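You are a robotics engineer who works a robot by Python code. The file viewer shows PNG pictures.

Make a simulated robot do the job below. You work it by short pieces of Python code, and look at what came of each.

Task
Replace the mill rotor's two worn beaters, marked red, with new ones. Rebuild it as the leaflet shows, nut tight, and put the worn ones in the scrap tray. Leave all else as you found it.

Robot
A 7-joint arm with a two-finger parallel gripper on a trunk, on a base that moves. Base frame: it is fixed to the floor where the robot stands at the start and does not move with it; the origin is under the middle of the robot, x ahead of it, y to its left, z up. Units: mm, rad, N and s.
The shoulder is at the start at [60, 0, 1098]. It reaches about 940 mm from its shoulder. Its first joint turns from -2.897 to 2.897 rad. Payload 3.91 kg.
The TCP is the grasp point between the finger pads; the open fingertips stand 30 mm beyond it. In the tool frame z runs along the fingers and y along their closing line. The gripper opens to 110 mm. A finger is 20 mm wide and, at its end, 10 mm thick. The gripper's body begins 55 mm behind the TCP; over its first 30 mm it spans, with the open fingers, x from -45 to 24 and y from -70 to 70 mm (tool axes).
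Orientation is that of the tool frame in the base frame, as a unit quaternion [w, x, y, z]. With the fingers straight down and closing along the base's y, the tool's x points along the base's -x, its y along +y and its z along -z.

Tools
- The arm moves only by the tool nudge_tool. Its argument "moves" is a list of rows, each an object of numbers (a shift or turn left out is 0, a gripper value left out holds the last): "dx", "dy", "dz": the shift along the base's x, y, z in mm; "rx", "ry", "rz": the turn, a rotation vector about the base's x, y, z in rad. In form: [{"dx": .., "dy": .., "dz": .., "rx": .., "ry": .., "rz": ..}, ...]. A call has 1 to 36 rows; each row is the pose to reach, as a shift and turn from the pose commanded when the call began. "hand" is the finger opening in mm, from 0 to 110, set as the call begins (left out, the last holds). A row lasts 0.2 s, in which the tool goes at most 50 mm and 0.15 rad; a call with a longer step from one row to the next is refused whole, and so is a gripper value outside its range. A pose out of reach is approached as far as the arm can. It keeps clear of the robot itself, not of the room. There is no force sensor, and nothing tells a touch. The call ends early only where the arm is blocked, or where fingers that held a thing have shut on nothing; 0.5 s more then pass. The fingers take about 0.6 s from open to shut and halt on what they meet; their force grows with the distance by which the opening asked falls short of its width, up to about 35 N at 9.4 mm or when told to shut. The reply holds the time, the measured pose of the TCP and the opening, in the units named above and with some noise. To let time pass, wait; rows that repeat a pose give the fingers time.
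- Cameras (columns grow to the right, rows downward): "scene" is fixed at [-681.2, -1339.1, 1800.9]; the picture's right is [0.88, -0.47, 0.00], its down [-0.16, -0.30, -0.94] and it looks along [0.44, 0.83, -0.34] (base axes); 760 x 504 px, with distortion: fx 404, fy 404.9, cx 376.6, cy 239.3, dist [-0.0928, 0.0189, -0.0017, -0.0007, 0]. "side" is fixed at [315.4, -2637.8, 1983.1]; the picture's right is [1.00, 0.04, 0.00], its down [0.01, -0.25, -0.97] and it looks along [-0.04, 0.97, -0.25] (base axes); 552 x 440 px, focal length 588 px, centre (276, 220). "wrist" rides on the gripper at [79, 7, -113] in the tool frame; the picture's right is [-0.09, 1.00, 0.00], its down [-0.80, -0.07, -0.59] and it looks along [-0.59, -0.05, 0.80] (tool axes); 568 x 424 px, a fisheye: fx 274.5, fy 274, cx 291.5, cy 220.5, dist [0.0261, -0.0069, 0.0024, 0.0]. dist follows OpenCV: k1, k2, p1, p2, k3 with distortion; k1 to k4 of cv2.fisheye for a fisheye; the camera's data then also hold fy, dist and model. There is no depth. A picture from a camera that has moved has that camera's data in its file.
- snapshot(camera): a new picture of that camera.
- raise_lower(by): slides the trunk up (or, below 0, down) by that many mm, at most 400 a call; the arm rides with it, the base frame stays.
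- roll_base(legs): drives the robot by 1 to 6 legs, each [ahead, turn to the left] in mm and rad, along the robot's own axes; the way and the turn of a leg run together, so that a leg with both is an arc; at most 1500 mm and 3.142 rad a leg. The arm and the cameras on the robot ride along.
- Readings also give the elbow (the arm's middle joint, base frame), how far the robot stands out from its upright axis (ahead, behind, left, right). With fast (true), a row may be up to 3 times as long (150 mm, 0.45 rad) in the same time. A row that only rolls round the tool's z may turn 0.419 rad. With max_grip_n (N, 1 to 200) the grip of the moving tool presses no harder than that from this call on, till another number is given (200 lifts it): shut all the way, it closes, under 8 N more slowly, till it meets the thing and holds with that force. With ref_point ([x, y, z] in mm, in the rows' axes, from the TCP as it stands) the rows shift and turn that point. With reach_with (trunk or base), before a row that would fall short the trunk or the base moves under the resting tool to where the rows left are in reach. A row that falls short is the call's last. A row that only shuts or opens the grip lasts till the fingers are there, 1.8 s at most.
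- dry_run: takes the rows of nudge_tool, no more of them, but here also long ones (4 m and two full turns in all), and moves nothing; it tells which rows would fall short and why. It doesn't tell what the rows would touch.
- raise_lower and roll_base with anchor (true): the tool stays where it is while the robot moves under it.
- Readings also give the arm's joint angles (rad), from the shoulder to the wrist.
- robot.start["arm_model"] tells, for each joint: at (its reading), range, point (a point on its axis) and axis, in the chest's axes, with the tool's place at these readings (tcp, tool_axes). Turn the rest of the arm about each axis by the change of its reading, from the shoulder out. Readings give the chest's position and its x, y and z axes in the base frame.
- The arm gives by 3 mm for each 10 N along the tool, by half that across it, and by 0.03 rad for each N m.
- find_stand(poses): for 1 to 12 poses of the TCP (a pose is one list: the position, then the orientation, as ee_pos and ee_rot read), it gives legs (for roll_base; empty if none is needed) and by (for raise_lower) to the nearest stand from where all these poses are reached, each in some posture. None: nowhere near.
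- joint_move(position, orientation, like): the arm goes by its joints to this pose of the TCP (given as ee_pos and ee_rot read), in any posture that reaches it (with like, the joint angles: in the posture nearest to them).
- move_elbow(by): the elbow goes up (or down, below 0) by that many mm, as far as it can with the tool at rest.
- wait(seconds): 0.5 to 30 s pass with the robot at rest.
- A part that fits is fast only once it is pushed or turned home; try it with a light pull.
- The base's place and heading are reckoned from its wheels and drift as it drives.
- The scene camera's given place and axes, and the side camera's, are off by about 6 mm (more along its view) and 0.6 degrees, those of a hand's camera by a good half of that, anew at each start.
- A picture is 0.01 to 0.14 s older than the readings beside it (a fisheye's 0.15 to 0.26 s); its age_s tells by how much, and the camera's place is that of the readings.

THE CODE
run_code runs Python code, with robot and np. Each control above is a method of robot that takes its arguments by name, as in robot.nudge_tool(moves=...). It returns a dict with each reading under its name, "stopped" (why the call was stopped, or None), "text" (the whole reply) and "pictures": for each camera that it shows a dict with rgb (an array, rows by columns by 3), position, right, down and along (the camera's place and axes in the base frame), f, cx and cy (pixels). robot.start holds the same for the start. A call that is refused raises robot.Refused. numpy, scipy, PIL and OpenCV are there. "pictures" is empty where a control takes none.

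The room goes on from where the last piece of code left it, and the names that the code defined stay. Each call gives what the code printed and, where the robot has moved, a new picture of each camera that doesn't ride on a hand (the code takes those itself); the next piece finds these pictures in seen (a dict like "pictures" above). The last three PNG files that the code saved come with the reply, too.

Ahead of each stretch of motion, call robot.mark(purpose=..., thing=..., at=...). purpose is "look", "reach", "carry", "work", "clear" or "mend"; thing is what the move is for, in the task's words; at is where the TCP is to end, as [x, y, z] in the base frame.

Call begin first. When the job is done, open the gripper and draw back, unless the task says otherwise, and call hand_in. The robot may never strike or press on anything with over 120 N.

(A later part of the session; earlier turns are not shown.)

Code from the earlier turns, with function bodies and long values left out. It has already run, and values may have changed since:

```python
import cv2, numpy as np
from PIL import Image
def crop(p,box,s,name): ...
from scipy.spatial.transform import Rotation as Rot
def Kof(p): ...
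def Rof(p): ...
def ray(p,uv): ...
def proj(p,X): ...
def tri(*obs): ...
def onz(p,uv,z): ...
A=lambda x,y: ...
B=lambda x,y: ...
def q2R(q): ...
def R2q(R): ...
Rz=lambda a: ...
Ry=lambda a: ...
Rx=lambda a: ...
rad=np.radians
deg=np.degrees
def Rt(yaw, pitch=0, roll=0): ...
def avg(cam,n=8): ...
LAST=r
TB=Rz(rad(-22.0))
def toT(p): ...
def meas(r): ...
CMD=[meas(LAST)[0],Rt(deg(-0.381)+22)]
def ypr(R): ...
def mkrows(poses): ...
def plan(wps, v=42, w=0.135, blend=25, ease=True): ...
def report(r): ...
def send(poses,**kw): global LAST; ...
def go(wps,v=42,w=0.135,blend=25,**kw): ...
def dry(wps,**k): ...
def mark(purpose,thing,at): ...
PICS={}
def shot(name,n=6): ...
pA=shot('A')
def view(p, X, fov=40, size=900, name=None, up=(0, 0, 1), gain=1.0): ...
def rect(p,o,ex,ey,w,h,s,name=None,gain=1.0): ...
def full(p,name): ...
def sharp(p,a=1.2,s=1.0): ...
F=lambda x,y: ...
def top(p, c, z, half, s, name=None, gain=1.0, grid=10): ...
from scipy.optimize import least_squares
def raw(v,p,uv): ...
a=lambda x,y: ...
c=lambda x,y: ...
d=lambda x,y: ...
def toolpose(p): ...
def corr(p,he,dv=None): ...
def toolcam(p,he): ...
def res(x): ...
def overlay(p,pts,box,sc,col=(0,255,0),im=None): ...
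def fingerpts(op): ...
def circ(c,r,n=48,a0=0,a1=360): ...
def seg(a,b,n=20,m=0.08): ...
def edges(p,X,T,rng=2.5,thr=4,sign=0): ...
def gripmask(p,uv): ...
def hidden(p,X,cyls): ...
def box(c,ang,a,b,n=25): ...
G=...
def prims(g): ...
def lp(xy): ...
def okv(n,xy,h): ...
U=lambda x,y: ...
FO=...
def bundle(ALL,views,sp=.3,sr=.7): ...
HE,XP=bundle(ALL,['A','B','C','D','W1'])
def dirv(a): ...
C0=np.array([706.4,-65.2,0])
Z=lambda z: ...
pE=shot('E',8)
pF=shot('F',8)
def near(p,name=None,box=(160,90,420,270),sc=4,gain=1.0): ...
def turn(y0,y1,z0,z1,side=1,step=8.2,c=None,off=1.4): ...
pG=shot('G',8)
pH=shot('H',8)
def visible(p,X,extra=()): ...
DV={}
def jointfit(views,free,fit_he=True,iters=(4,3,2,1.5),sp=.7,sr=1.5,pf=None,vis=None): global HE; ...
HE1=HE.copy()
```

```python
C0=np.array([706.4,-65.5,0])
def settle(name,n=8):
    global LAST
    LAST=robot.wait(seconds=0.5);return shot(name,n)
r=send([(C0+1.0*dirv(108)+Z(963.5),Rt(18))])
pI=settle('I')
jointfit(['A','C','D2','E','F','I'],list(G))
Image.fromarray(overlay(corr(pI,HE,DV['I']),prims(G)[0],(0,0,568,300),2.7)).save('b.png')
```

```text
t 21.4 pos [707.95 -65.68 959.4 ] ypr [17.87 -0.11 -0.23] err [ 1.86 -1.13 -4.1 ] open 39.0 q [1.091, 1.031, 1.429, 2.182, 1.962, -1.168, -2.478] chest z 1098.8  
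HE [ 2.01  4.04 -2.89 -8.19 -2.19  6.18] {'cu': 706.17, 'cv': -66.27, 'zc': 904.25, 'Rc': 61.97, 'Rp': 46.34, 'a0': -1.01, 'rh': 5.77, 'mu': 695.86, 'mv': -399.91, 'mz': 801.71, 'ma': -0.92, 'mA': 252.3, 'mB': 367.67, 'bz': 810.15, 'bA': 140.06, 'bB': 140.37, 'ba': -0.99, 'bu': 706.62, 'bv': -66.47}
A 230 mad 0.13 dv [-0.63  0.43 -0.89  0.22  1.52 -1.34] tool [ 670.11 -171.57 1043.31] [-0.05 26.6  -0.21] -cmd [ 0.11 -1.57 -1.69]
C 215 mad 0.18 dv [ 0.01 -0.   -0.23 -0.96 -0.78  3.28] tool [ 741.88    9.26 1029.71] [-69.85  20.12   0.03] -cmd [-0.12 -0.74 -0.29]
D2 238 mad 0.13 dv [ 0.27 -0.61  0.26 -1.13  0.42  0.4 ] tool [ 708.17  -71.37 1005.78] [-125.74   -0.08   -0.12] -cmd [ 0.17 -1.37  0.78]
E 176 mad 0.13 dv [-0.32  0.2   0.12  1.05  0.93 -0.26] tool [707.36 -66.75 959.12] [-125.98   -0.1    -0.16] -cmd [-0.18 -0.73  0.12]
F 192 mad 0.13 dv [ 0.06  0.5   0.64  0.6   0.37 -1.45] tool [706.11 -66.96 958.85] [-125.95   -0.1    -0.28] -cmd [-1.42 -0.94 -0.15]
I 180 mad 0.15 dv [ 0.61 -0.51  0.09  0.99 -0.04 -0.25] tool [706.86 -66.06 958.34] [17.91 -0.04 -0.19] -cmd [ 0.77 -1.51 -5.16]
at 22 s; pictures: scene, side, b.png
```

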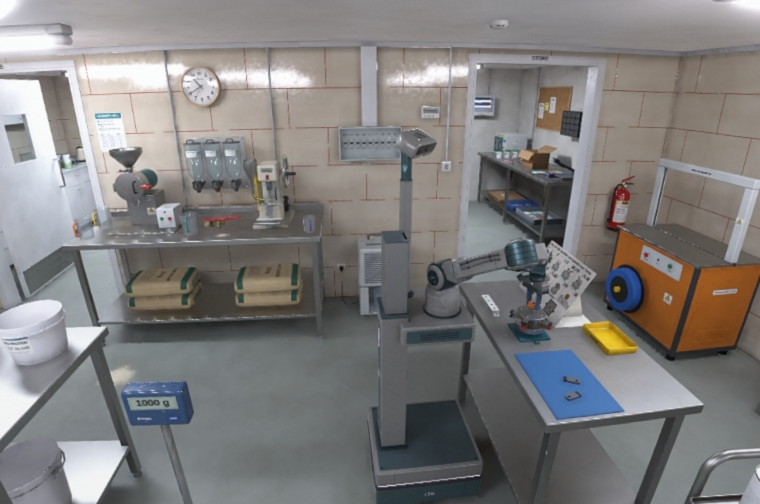

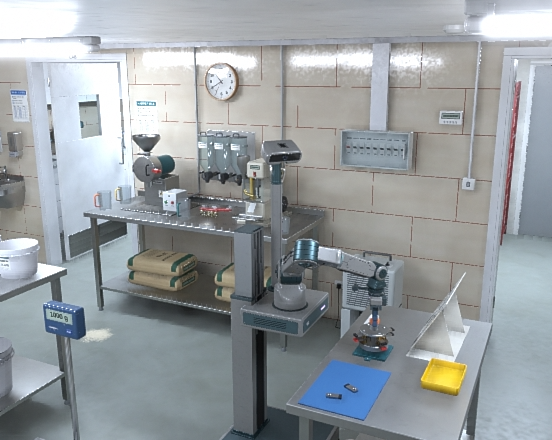

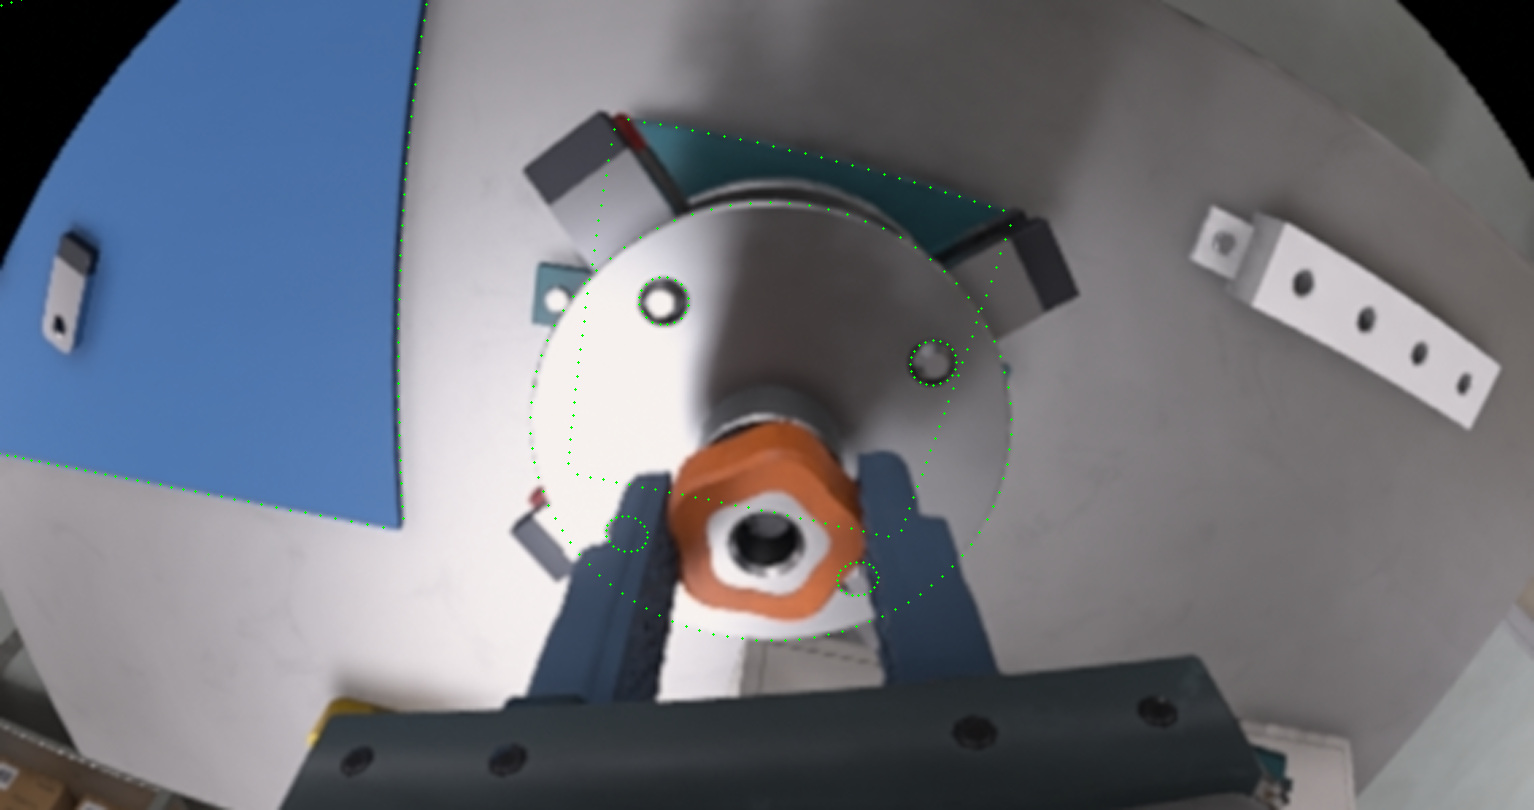

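```python
def mkrows(poses):
    rows=[];prev=np.zeros(3)
    for p,R in poses:
        d=TB@(np.array(p,float)-CMD[0]); rv=TB@Rot.from_matrix(R@CMD[1].T).as_rotvec()
        n=np.linalg.norm(rv)
        if n>1e-6:
            alt=rv*(1-2*np.pi/n)
            if np.linalg.norm(alt-prev)<np.linalg.norm(rv-prev): rv=alt
        prev=rv
        rows.append(dict(dx=float(d[0]),dy=float(d[1]),dz=float(d[2]),rx=float(rv[0]),ry=float(rv[1]),rz=float(rv[2])))
    return rows
C0=np.array([706.2,-65.5,0])
print(robot.dry_run(moves=mkrows(turn(18,-270,959,959,step=23,off=0)))['text'])
mark('work','nut',C0+Z(959))
send([(C0+Z(959),Rt(18))]*2,hand=54)
send(turn(18,-270,959,959,step=23,off=0)+[(C0+1.0*dirv(-180)+Z(959),Rt(-270))])
print(LAST['text'])
pJ=shot('J');near(pJ,'a.png',(110,20,470,280),3.5);
```

```text
every row is in reach
t 22.5 pos [706.17 -66.61 958.1 ] ypr [17.87 -0.1  -0.35] err [-0.03 -1.11 -0.9 ] open 54.1 q [1.091, 1.031, 1.426, 2.185, 1.958, -1.166, -2.478] chest z 1099.0  
t 25.6 pos [704.97 -66.02 959.9 ] ypr [90.08  0.03 -0.16] err [-0.23 -0.52  0.9 ] open 54.1 q [0.67, 0.476, 0.717, 2.187, 2.621, -0.648, 1.991] chest z 1098.5  
time: 25.6
ee_pos: [628.9, -325.3, 959.9]
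ee_rot: [0.001, -0.56, 0.829, -0.001]
opening: 54.1
joint angles: [0.67, 0.476, 0.717, 2.187, 2.621, -0.648, 1.991]
elbow: [393.5, -316.9, 1421.4]
joints allow a turn about the tool's z of: [1.222, -5.585]
trunk travel left (down, up): [-543.0, 67.0]
robot x, y, heading: [216.8, -132.1, -0.381]
stands out: [515.0, 255.0, 258.0, 258.0]
chest position: [212.5, -132.7, 1098.5]
chest axes: [[0.9285, -0.3713, 0.0], [0.3713, 0.9285, -0.0001], [0.0, 0.0001, 1.0]]
at 26 s; pictures: scene, side, a.png
```

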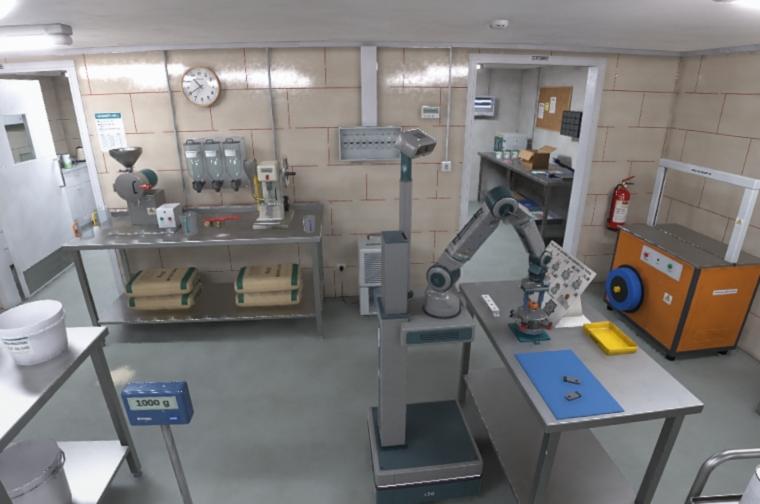

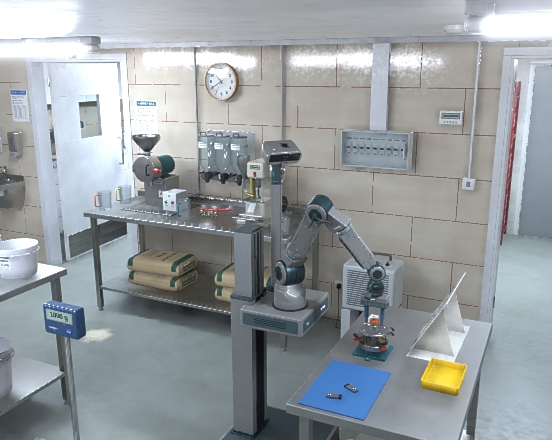

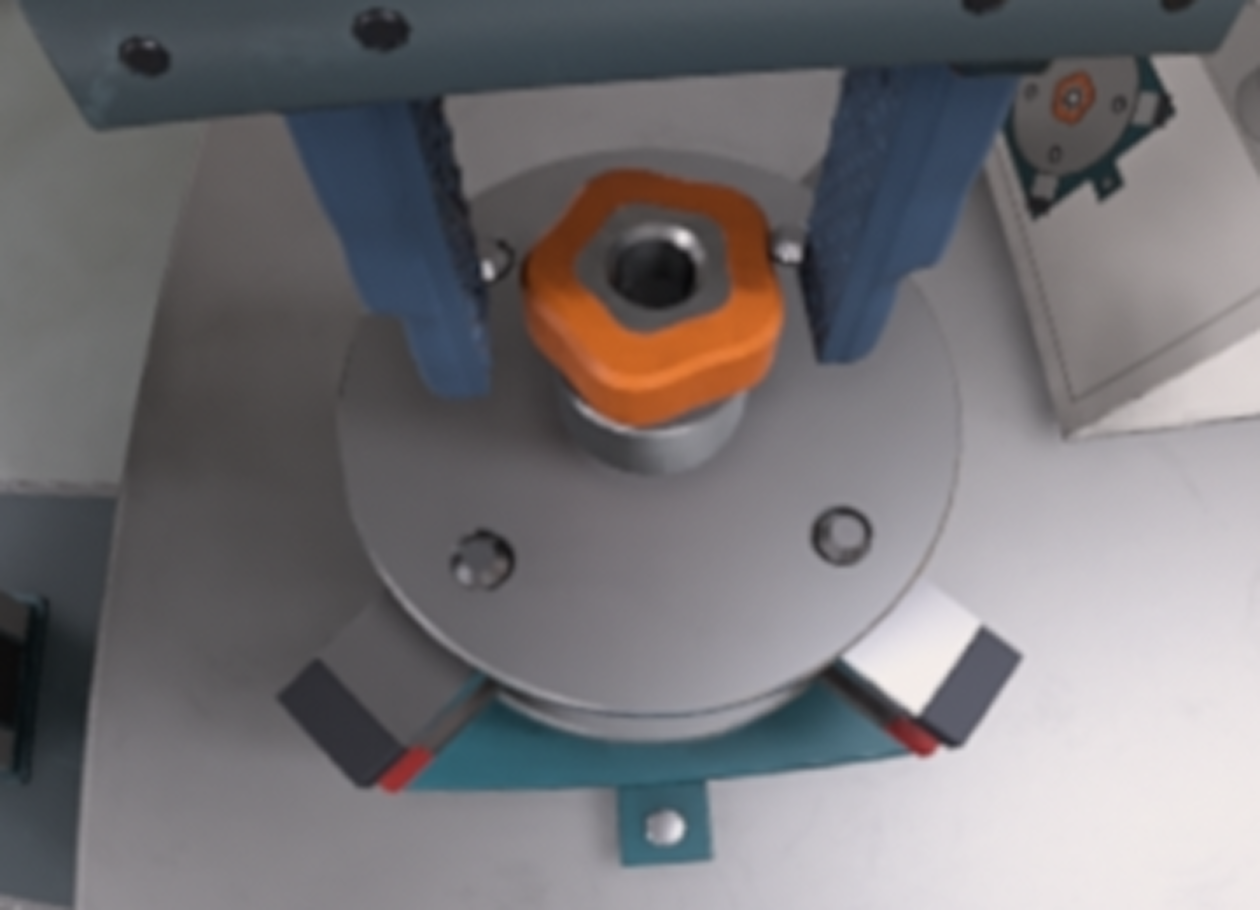

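```python
send([(CMD[0],CMD[1])],hand=0)
pK=shot('K')
r=send(turn(-270,-126,960,963,step=20,off=1.0))
if meas(r)[0][2]<961.5:
    r=send(turn(-126,18,963,963.5,step=20,off=1.0))
pL=settle('L')
jointfit(['A','C','D2','E','F','I','K','L'],list(G))
near(pL,'a.png',(110,20,470,280),3.5);
```

```text
t 26.6 pos [707.71 -65.34 959.1 ] ypr [90.08 -0.03 -0.25] err [2.51 0.16 0.1 ] open 39.1 q [0.668, 0.476, 0.717, 2.185, 2.621, -0.648, 1.991] chest z 1098.0  
t 28.7 pos [707.64 -66.77 958.8 ] ypr [-126.06    0.05   -0.25] err [ 0.63 -0.69 -4.2 ] open 38.9 q [1.033, 0.819, 1.262, 2.18, 2.133, -0.962, -0.096] chest z 1097.7  
t 30.8 pos [707.25 -66.07 960.2 ] ypr [18.1   0.12 -0.23] err [ 1.36 -1.52 -3.3 ] open 39.0 q [1.108, 1.192, 1.538, 2.183, 1.866, -1.332, -2.421] chest z 1098.5  
HE [ 2.01  4.03 -2.83 -8.77 -2.29  6.19] {'cu': 706.46, 'cv': -66.22, 'zc': 904.42, 'Rc': 61.95, 'Rp': 46.22, 'a0': -0.95, 'rh': 5.77, 'mu': 696.22, 'mv': -399.47, 'mz': 802.03, 'ma': -0.92, 'mA': 252.03, 'mB': 367.09, 'bz': 810.31, 'bA': 139.95, 'bB': 140.09, 'ba': -0.98, 'bu': 706.91, 'bv': -66.38}
A 231 mad 0.13 dv [-0.34  0.4  -0.83  0.06  1.24 -1.28] tool [ 670.41 -171.6  1043.37] [-0.04 26.61 -0.22] -cmd [ 0.41 -1.6  -1.63]
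C 215 mad 0.23 dv [ 0.13 -0.06 -0.14 -1.05 -0.67  3.27] tool [ 742.      9.21 1029.79] [-69.85  20.13   0.02] -cmd [ 0.   -0.79 -0.21]
D2 236 mad 0.13 dv [ 0.41 -0.55  0.24 -1.03  0.47  0.46] tool [ 708.31  -71.31 1005.75] [-125.74   -0.08   -0.12] -cmd [ 0.31 -1.31  0.75]
E 177 mad 0.13 dv [-0.18  0.22  0.17  1.19  0.9  -0.23] tool [707.5  -66.73 959.16] [-125.98   -0.11   -0.17] -cmd [-0.03 -0.71  0.16]
F 193 mad 0.13 dv [ 0.19  0.56  0.68  0.59  0.3  -1.38] tool [706.25 -66.9  958.89] [-125.94   -0.1    -0.27] -cmd [-1.29 -0.87 -0.11]
I 180 mad 0.14 dv [ 0.97 -0.53  0.27  0.64 -0.18 -0.12] tool [707.22 -66.08 958.52] [17.91 -0.04 -0.21] -cmd [ 1.13 -1.53 -4.98]
K 103 mad 0.23 dv [-0.72 -0.   -0.24 -0.1   0.44 -0.66] tool [706.33 -65.53 958.17] [89.92  0.19 -0.28] -cmd [ 1.13 -0.03 -0.83]
L 177 mad 0.14 dv [-0.47 -0.04 -0.14  0.81  0.24  0.23] tool [707.06 -66.2  959.78] [18.21  0.14 -0.19] -cmd [ 1.17 -1.65 -3.72]
at 31 s; pictures: scene, side, a.png
```

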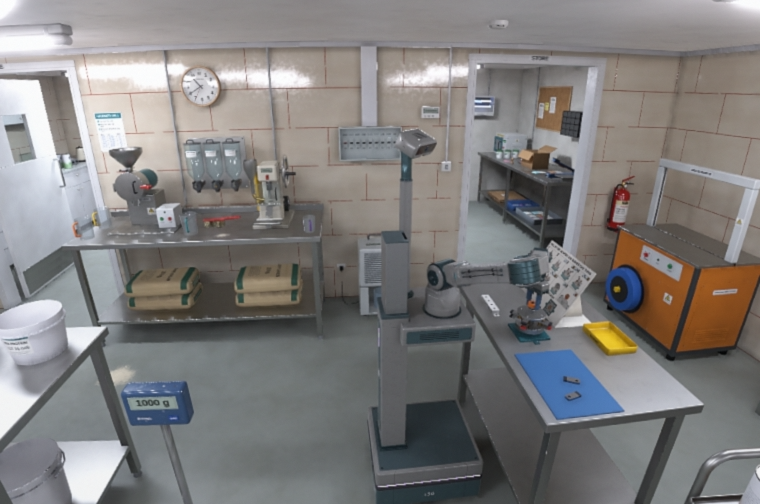

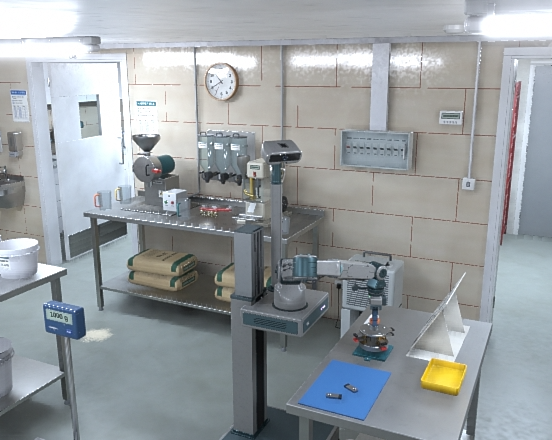

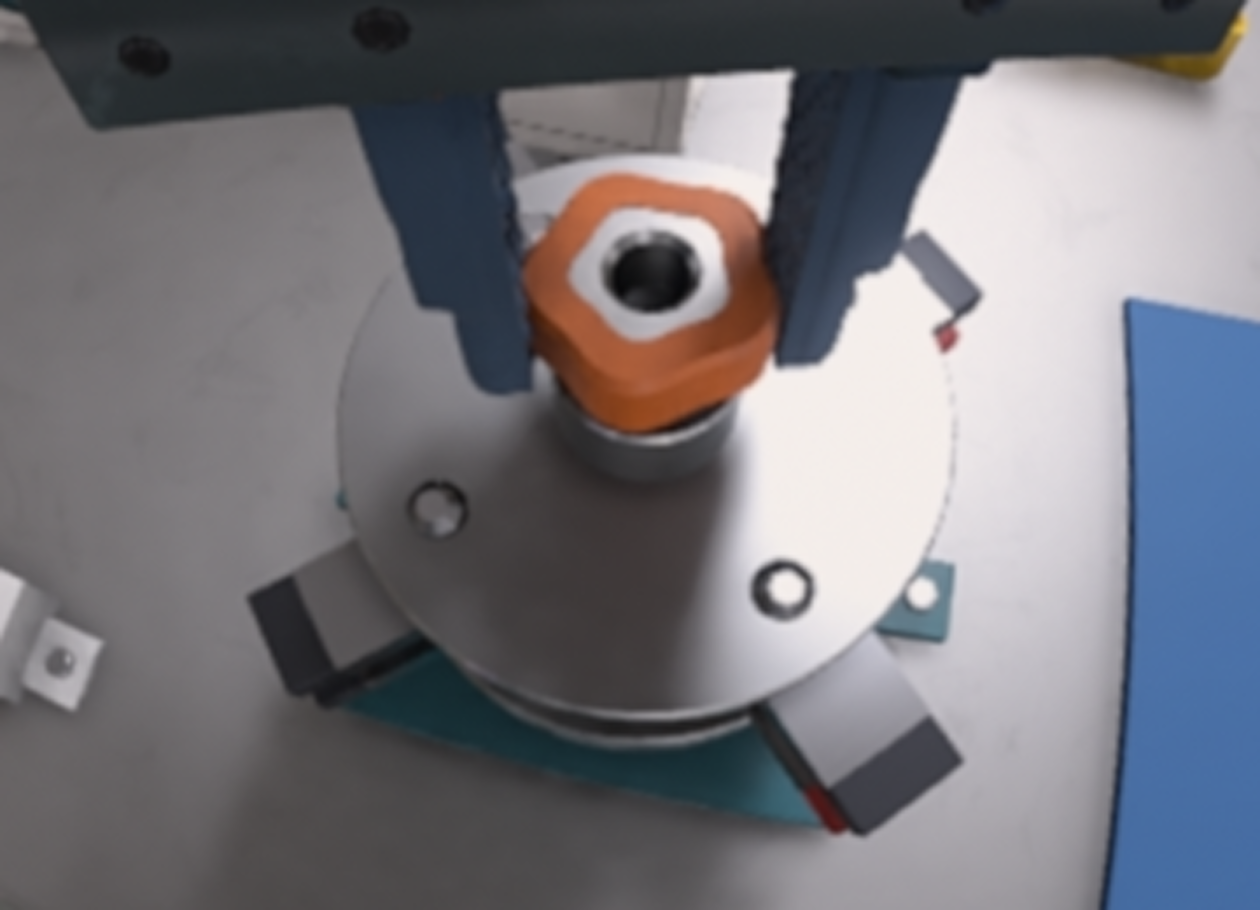

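```python
C0=np.array([706.7,-65.6,0]);total=432;yaw=18;zg=960.5;free=False
for k in range(2):
    send([(C0+Z(zg),Rt(yaw))]*2,hand=54)
    send(turn(yaw,-306,zg,zg,step=23,off=0)+[(C0-0.6*dirv(-216)+Z(zg),Rt(-306))])
    send([(CMD[0],CMD[1])],hand=0)
    yaw=-306
    for y1,z0,z1 in((-162,zg+2,zg+4.5),(-18,zg+4.5,zg+5.3)):
        r=send(turn(yaw,y1,z0,z1,side=-1,step=21,off=.6));total+=y1-yaw;yaw=y1
        if meas(r)[0][2]>z1-1.8: free=True;break
    if free:break
    zg+=1.5
print(total,free,yaw,zg)
pM=settle('M')
jointfit(['M'],[],fit_he=False)
near(pM,'a.png',(110,20,470,280),3.5);
```

```text
t 32.2 pos [707.29 -66.16 959.9 ] ypr [17.87 -0.11 -0.23] err [ 0.59 -0.56 -0.6 ] open 53.9 q [1.107, 1.19, 1.536, 2.18, 1.868, -1.332, -2.421] chest z 1097.7  
t 35.8 pos [707.29 -66.7  960.6 ] ypr [53.69  0.11 -0.03] err [ 0.1  -0.75  0.1 ] open 53.9 q [0.602, 0.454, 0.634, 2.18, 2.691, -0.635, 2.56] chest z 1097.8  
t 36.3 pos [707.44 -67.07 961.5 ] ypr [54.05  0.03  0.11] err [ 0.25 -1.12  1.  ] open 38.9 q [0.604, 0.454, 0.635, 2.18, 2.691, -0.635, 2.557] chest z 1097.8  
Traceback (most recent call last):
  File "code22", line 9, in <module>
    r=send(turn(yaw,y1,z0,z1,side=-1,step=21,off=.6));total+=y1-yaw;yaw=y1
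  File "code5", line 49, in send
    r=robot.nudge_tool(moves=mkrows(ch),**kw); LAST=r
Refused: row 1 steps farther than a row can; nothing moved
at 36 s; pictures: scene, side
```

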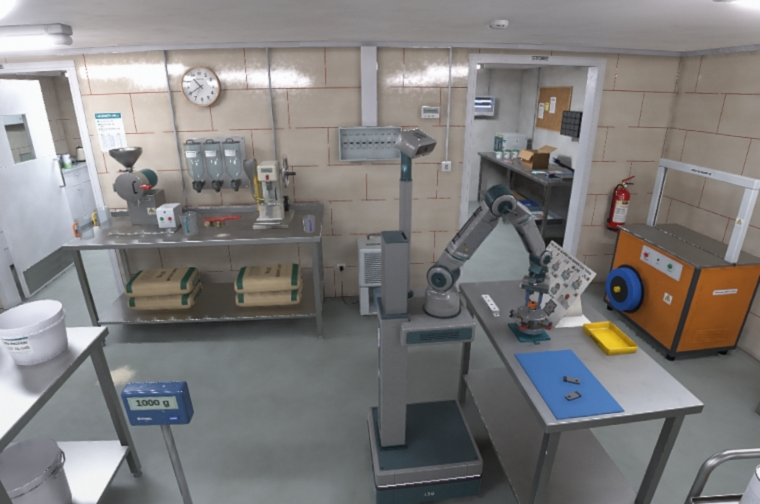

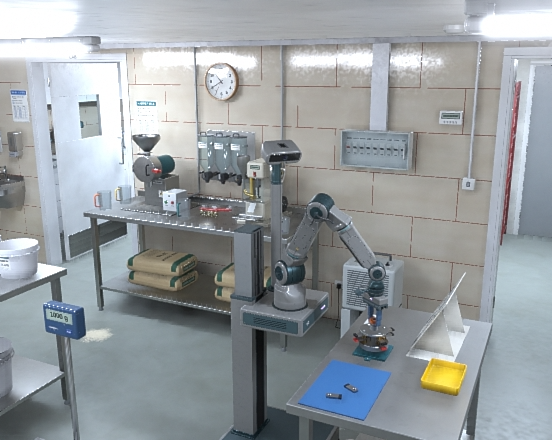

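```python
for y1,z0,z1 in((-162,zg,zg+4.5),(-18,zg+4.5,zg+5.3)):
    r=send(turn(yaw,y1,z0,z1,side=-1,step=21,off=.6));total+=y1-yaw;yaw=y1
    if meas(r)[0][2]>z1-1.8: free=True;break
print(total,free,yaw,zg)
pM=settle('M')
jointfit(['M'],[],fit_he=False)
near(pM,'a.png',(110,20,470,280),3.5);
```

```text
t 38.2 pos [707.27 -66.39 961.2 ] ypr [-161.78    0.11    0.12] err [ 0.75 -1.36 -3.8 ] open 38.9 q [1.007, 0.763, 1.213, 2.182, 2.178, -0.913, 0.492] chest z 1097.6  
t 40.0 pos [706.69 -66.3  961.  ] ypr [-18.13   0.11   0.04] err [ 0.18 -0.12 -4.8 ] open 38.9 q [1.11, 1.15, 1.517, 2.182, 1.894, -1.292, -1.806] chest z 1097.5  
720 False -18 960.5
HE [ 2.01  4.03 -2.83 -8.77 -2.29  6.19] {}
M 218 mad 0.22 dv [ 0.43 -0.03  0.27  0.71  0.91 -1.5 ] tool [706.75 -66.26 961.88] [-18.18   0.09   0.05] -cmd [ 0.23 -0.09 -3.92]
at 40 s; pictures: scene, side, a.png
```

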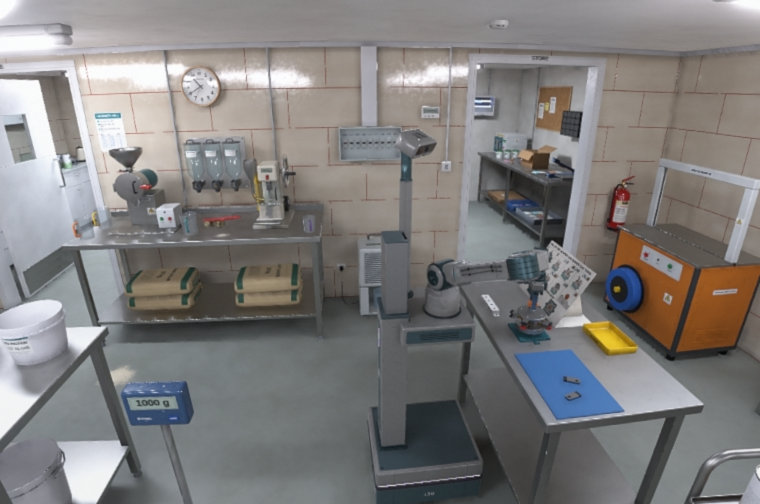

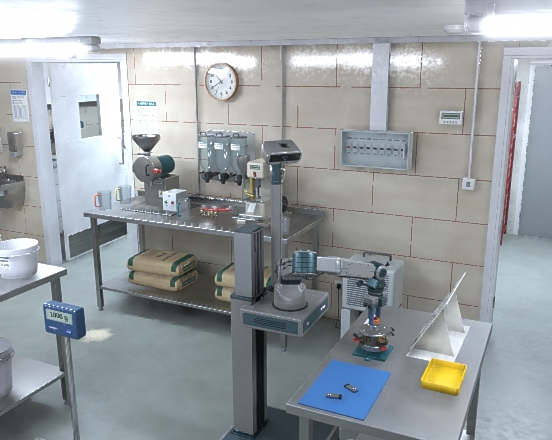

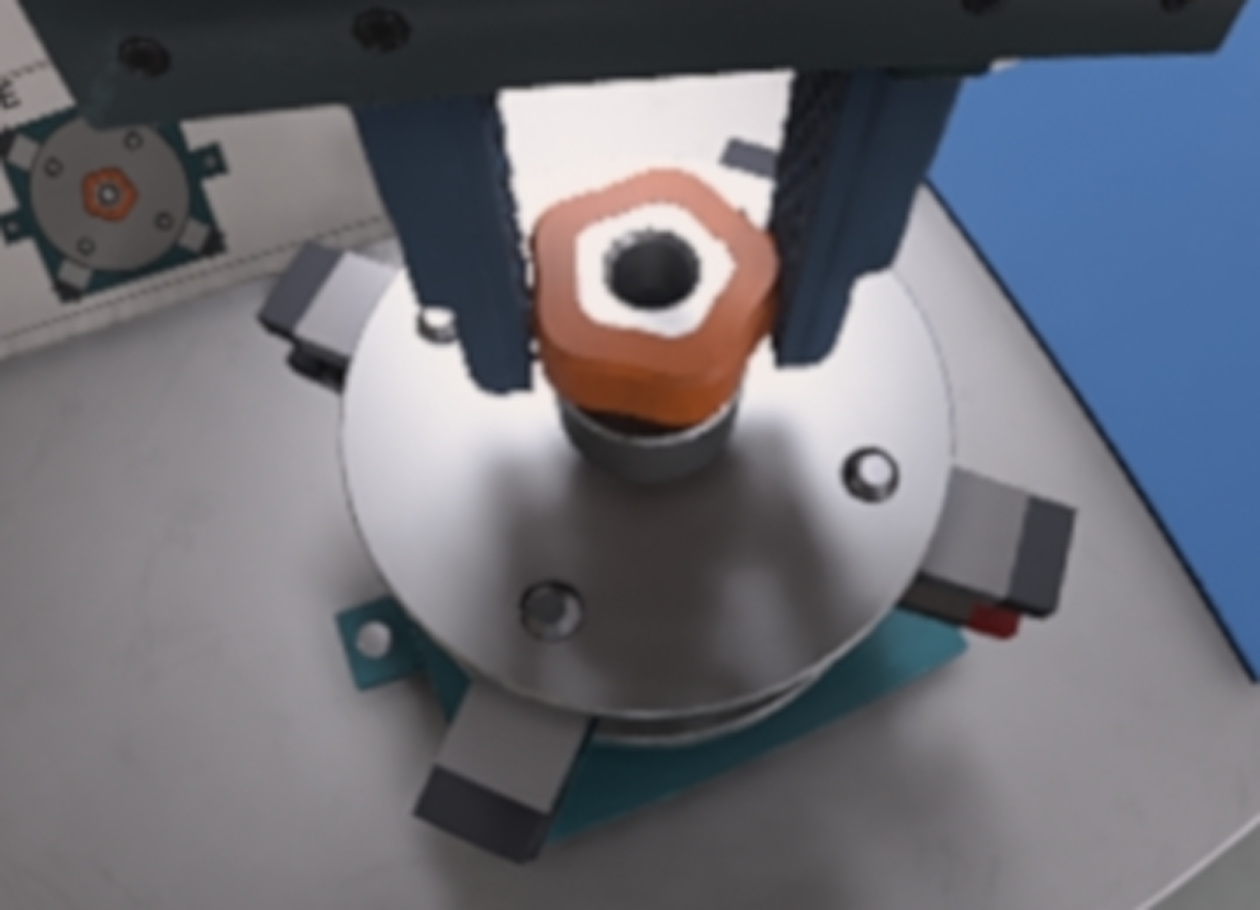

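```python
zg=962
for k in range(2):
    send([(C0+Z(zg),Rt(yaw))]*2,hand=54)
    send(turn(yaw,-306,zg,zg,step=23,off=0)+[(C0-0.6*dirv(-216)+Z(zg),Rt(-306))])
    send([(CMD[0],CMD[1])],hand=0)
    yaw=-306
    for y1,z0,z1 in((-162,zg,zg+4.7),(-18,zg+4.7,zg+5.5)):
        r=send(turn(yaw,y1,z0,z1,side=-1,step=21,off=.6));total+=y1-yaw;yaw=y1
        if meas(r)[0][2]>z1-2.2: free=True;break
    if free:break
    zg+=1.4
print(total,free,yaw,zg)
pN=settle('N')
jointfit(['N'],[],fit_he=False)
near(pN,'a.png',(110,20,470,280),3.5);crop(avg('side'),(345,305,405,370),12,'b.png')
```

```text
t 41.1 pos [706.92 -66.31 960.9 ] ypr [-18.13   0.11   0.04] err [ 0.22 -0.71 -1.1 ] open 53.9 q [1.108, 1.15, 1.513, 2.182, 1.89, -1.288, -1.806] chest z 1097.6  
t 44.1 pos [706.64 -66.96 960.6 ] ypr [53.58 -0.03 -0.11] err [-0.55 -1.01 -1.4 ] open 53.9 q [0.63, 0.461, 0.668, 2.18, 2.663, -0.644, 2.587] chest z 1097.8  
t 45.1 pos [706.84 -66.13 961.8 ] ypr [53.91 -0.    0.  ] err [-0.34 -0.18 -0.2 ] open 39.1 q [0.632, 0.461, 0.67, 2.18, 2.663, -0.646, 2.583] chest z 1097.8  
t 47.0 pos [708.64 -66.05 962.4 ] ypr [-161.9   -0.     0. ] err [ 2.13 -1.02 -4.3 ] open 39.1 q [1.018, 0.773, 1.227, 2.182, 2.171, -0.922, 0.501] chest z 1097.9  
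t 48.8 pos [707.04 -65.83 962.3 ] ypr [-17.88  -0.     0.  ] err [ 0.53  0.34 -5.2 ] open 39.1 q [1.112, 1.168, 1.531, 2.182, 1.888, -1.312, -1.808] chest z 1097.5  
t 49.3 pos [706.4  -66.63 963.2 ] ypr [-17.88  -0.04   0.11] err [-0.3  -1.03 -0.2 ] open 54.0 q [1.11, 1.168, 1.529, 2.178, 1.887, -1.311, -1.812] chest z 1097.7  
t 52.6 pos [706.94 -66.63 963.5 ] ypr [54.05 -0.    0.  ] err [-0.25 -0.68  0.1 ] open 54.0 q [0.644, 0.463, 0.686, 2.176, 2.66, -0.653, 2.583] chest z 1097.9  
t 53.2 pos [708.05 -66.72 963.8 ] ypr [54.05 -0.11  0.03] err [ 0.87 -0.77  0.4 ] open 39.2 q [0.642, 0.463, 0.686, 2.178, 2.66, -0.654, 2.585] chest z 1097.9  
t 55.1 pos [705.74 -65.82 963.  ] ypr [-162.01    0.11    0.12] err [-0.77 -0.79 -5.1 ] open 39.2 q [1.031, 0.794, 1.257, 2.182, 2.152, -0.951, 0.518] chest z 1097.4  
t 56.9 pos [707.98 -67.07 965.  ] ypr [-18.13   0.07   0.15] err [ 1.46 -0.9  -3.9 ] open 39.2 q [1.114, 1.18, 1.545, 2.18, 1.881, -1.328, -1.798] chest z 1097.3  
1296 False -18 964.8
HE [ 2.01  4.03 -2.83 -8.77 -2.29  6.19] {}
N 224 mad 0.14 dv [ 0.76 -0.72  0.28  0.64  0.33 -0.51] tool [706.8  -66.37 964.84] [-18.19   0.16   0.03] -cmd [ 0.29 -0.2  -4.06]
at 57 s; pictures: scene, side, a.png, b.png
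```

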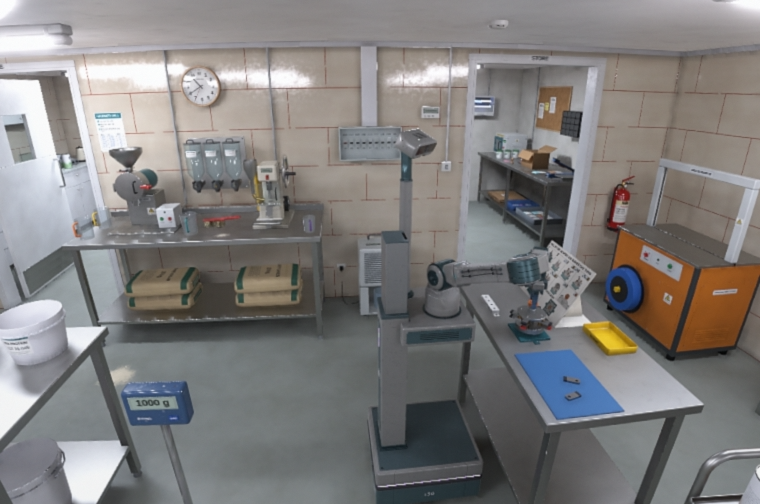

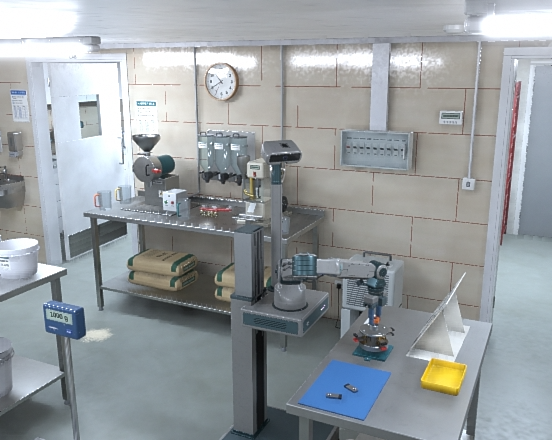

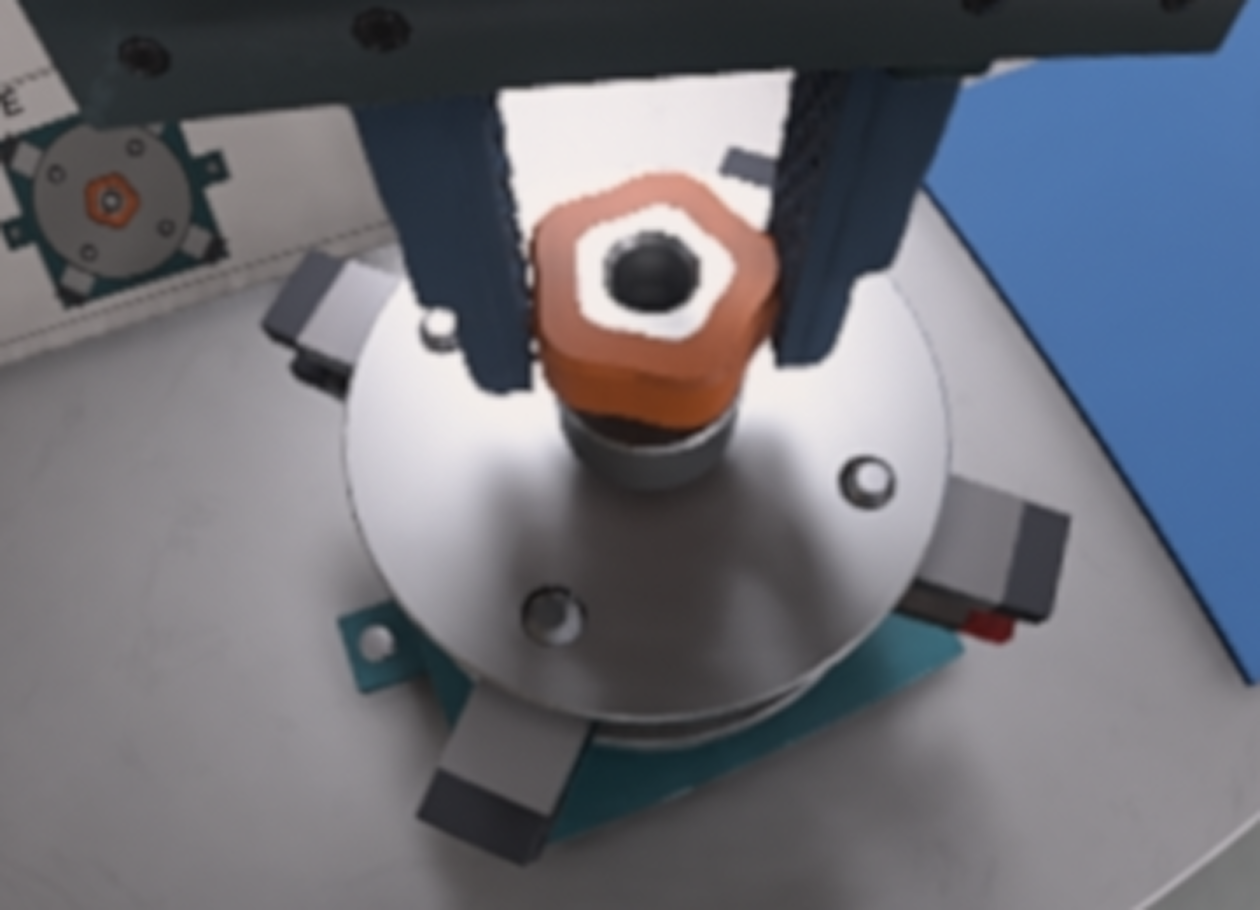

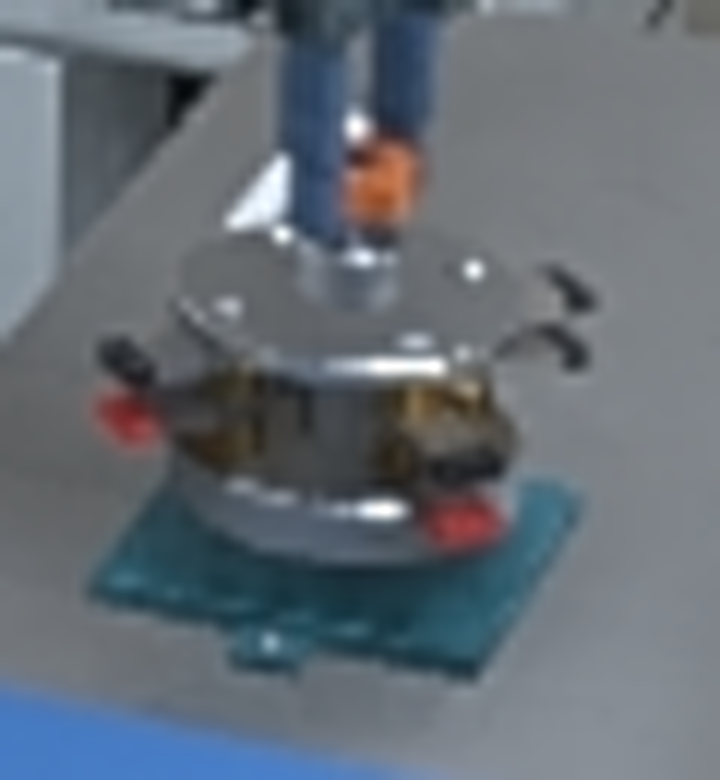

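```python
zg=964.4
for k in range(2):
    send([(C0+Z(zg),Rt(yaw))]*2,hand=54)
    send(turn(yaw,-306,zg,zg,step=23,off=0)+[(C0-0.6*dirv(-216)+Z(zg),Rt(-306))])
    send([(CMD[0],CMD[1])],hand=0)
    r=send(turn(-306,-162,zg,zg+4.5,side=-1,step=21,off=.6)+turn(-162,-18,zg+4.5,zg+5.3,side=-1,step=21,off=.6));total+=288;yaw=-18
    if meas(r)[0][2]>zg+5.3-2.2: free=True;break
    zg+=1.2
print(total,free,yaw,zg)
pO=settle('O')
jointfit(['O'],[],fit_he=False)
near(pO,'a.png',(110,20,470,280),3.5);crop(avg('side'),(345,305,405,370),12,'b.png')
```

```text
t 58.1 pos [706.45 -65.96 965.3 ] ypr [-18.13   0.07   0.15] err [-0.25 -0.36  0.9 ] open 54.2 q [1.114, 1.178, 1.543, 2.183, 1.88, -1.326, -1.796] chest z 1097.3  
t 61.1 pos [706.45 -66.5  964.8 ] ypr [53.94  0.33 -0.09] err [-0.73 -0.55  0.4 ] open 54.2 q [0.67, 0.464, 0.716, 2.183, 2.641, -0.653, 2.604] chest z 1097.7  
t 62.1 pos [706.82 -66.35 965.3 ] ypr [53.94  0.22 -0.06] err [-0.36 -0.4   0.9 ] open 39.0 q [0.67, 0.466, 0.716, 2.182, 2.641, -0.654, 2.602] chest z 1097.7  
t 65.4 pos [706.09 -68.27 968.8 ] ypr [-17.88  -0.15   0.07] err [-0.43 -2.1  -0.9 ] open 39.0 q [1.119, 1.187, 1.56, 2.176, 1.888, -1.346, -1.806] chest z 1097.7  
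1584 True -18 964.4
HE [ 2.01  4.03 -2.83 -8.77 -2.29  6.19] {}
O 228 mad 0.14 dv [ 0.22 -0.17  0.52  0.12  0.11 -0.72] tool [706.06 -67.38 969.09] [-18.07  -0.09   0.11] -cmd [-0.46 -1.21 -0.61]
at 66 s; pictures: scene, side, a.png, b.png
```

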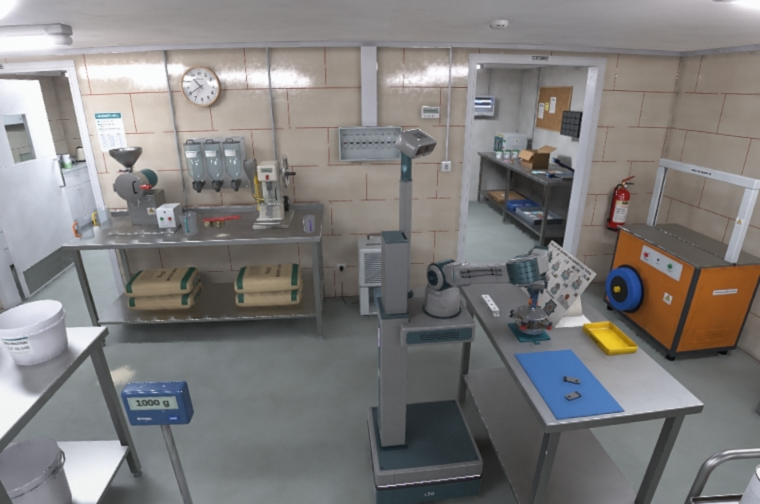

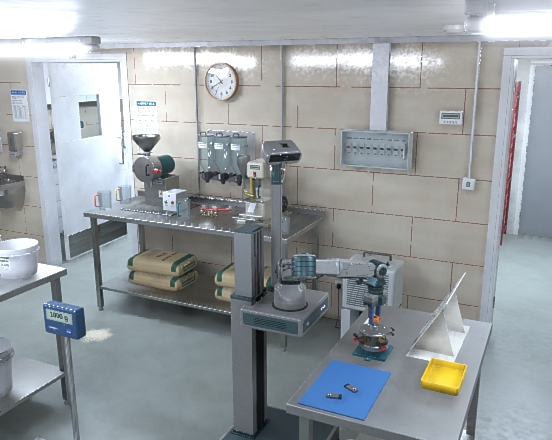

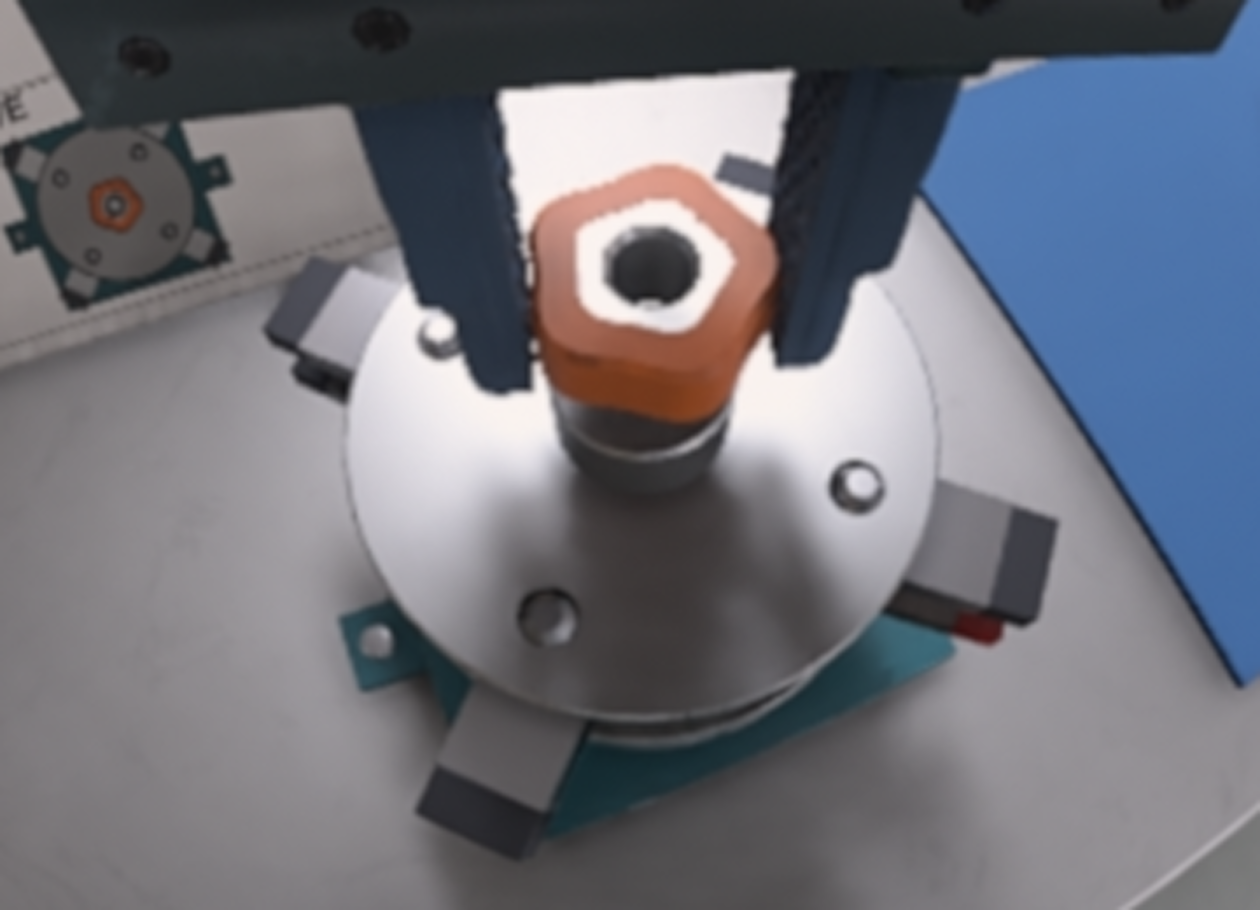

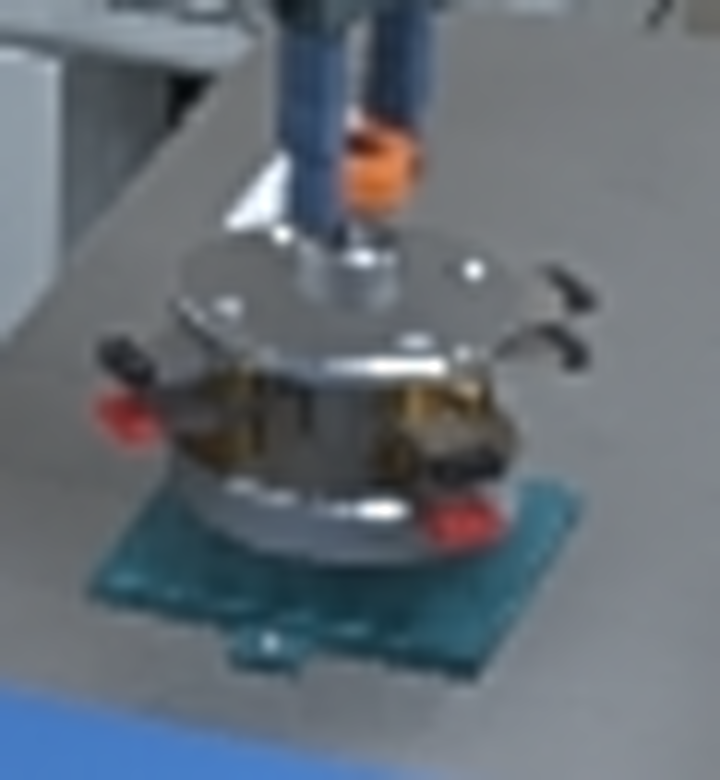

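```python
def cam(n): return corr(PICS[n],HE,DV.get(n))
def fitgen(views,pf,g,free,rngs=(3,2,1.5),vis=None,thr=4,sign=0,verbose=True):
    g=dict(g);cs=[cam(n) if isinstance(n,str) else n for n in views]
    for rng in rngs:
        E=[]
        for q in cs:
            X,T=pf(g,q);e,nn,ok=edges(q,X,T,rng,thr,sign)
            ok&=gripmask(q,proj(q,X)) if vis is None else vis(q,X)
            E.append((e[ok],nn[ok],ok))
        def res(x):
            h={**g,**dict(zip(free,x))}
            return np.concatenate([((proj(q,pf(h,q)[0][ok])-e)*nn).sum(1) for q,(e,nn,ok) in zip(cs,E) if ok.any()])
        s=least_squares(res,[g[k] for k in free],loss='cauchy',f_scale=.3);g.update(zip(free,s.x))
    if verbose: print({k:round(float(g[k]),2) for k in free},'n',[int(e[2].sum()) for e in E],'mad %.2f'%np.median(abs(s.fun)))
    return g
def azim(q,c): d=q['position']-np.array([c[0],c[1],0]);return deg(np.arctan2(d[1],d[0]))
def nearc(g,q,w=75): a=azim(q,(706.5,-66.2));return circ((g['u'],g['v'],g['z']),g['r'],30,a-w,a+w)
hb=fitgen(['A','C','E','N','O'],nearc,dict(u=706.5,v=-66.2,z=904.4,r=17),['r'])
def lobed(g,q):
    a=rad(np.arange(0,360,6.));r=g['r']+g['e']*np.cos(5*(a-rad(g['a'])));X=np.c_[g['u']+r*np.cos(a),g['v']+r*np.sin(a),g['z']+0*a]
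    T=np.roll(X,-1,0)-np.roll(X,1,0);return X,T/np.linalg.norm(T,axis=1)[:,None]
nt=fitgen(['A','D2','E'],lobed,dict(u=706.5,v=-66.2,z=949,r=11.5,e=.8,a=180),list('uvzrea'))
ntO=fitgen(['O'],lobed,{**nt,'z':nt['z']+11,'a':-108},list('uvza'))
ims=[]
for n,bx in(('A',(360,60,450,150)),('O',(240,120,330,210))):
    q=cam(n);im=None
    for z,col in((904.4,(0,255,0)),(920,(255,0,0)),(925,(0,0,255)),(930,(255,255,0))):
        im=overlay(q,nearc({**hb,'z':z},q)[0],bx,8,col,im)
    ims.append(im[::-1,::-1])
Image.fromarray(np.hstack(ims)).save('a.png')
top(cam('A'),(696,-400),806,200,2.6,'b.png',grid=20);
```

```text
{'r': 17.65} n [18, 24, 27, 23, 18] mad 0.25
{'u': 706.47, 'v': -66.35, 'z': 948.88, 'r': 11.85, 'e': 0.74, 'a': 179.02} n [56, 60, 60] mad 0.12
{'u': 705.01, 'v': -66.82, 'z': 962.45, 'a': -108.97} n [57] mad 0.13
at 66 s; pictures: a.png, b.png
```

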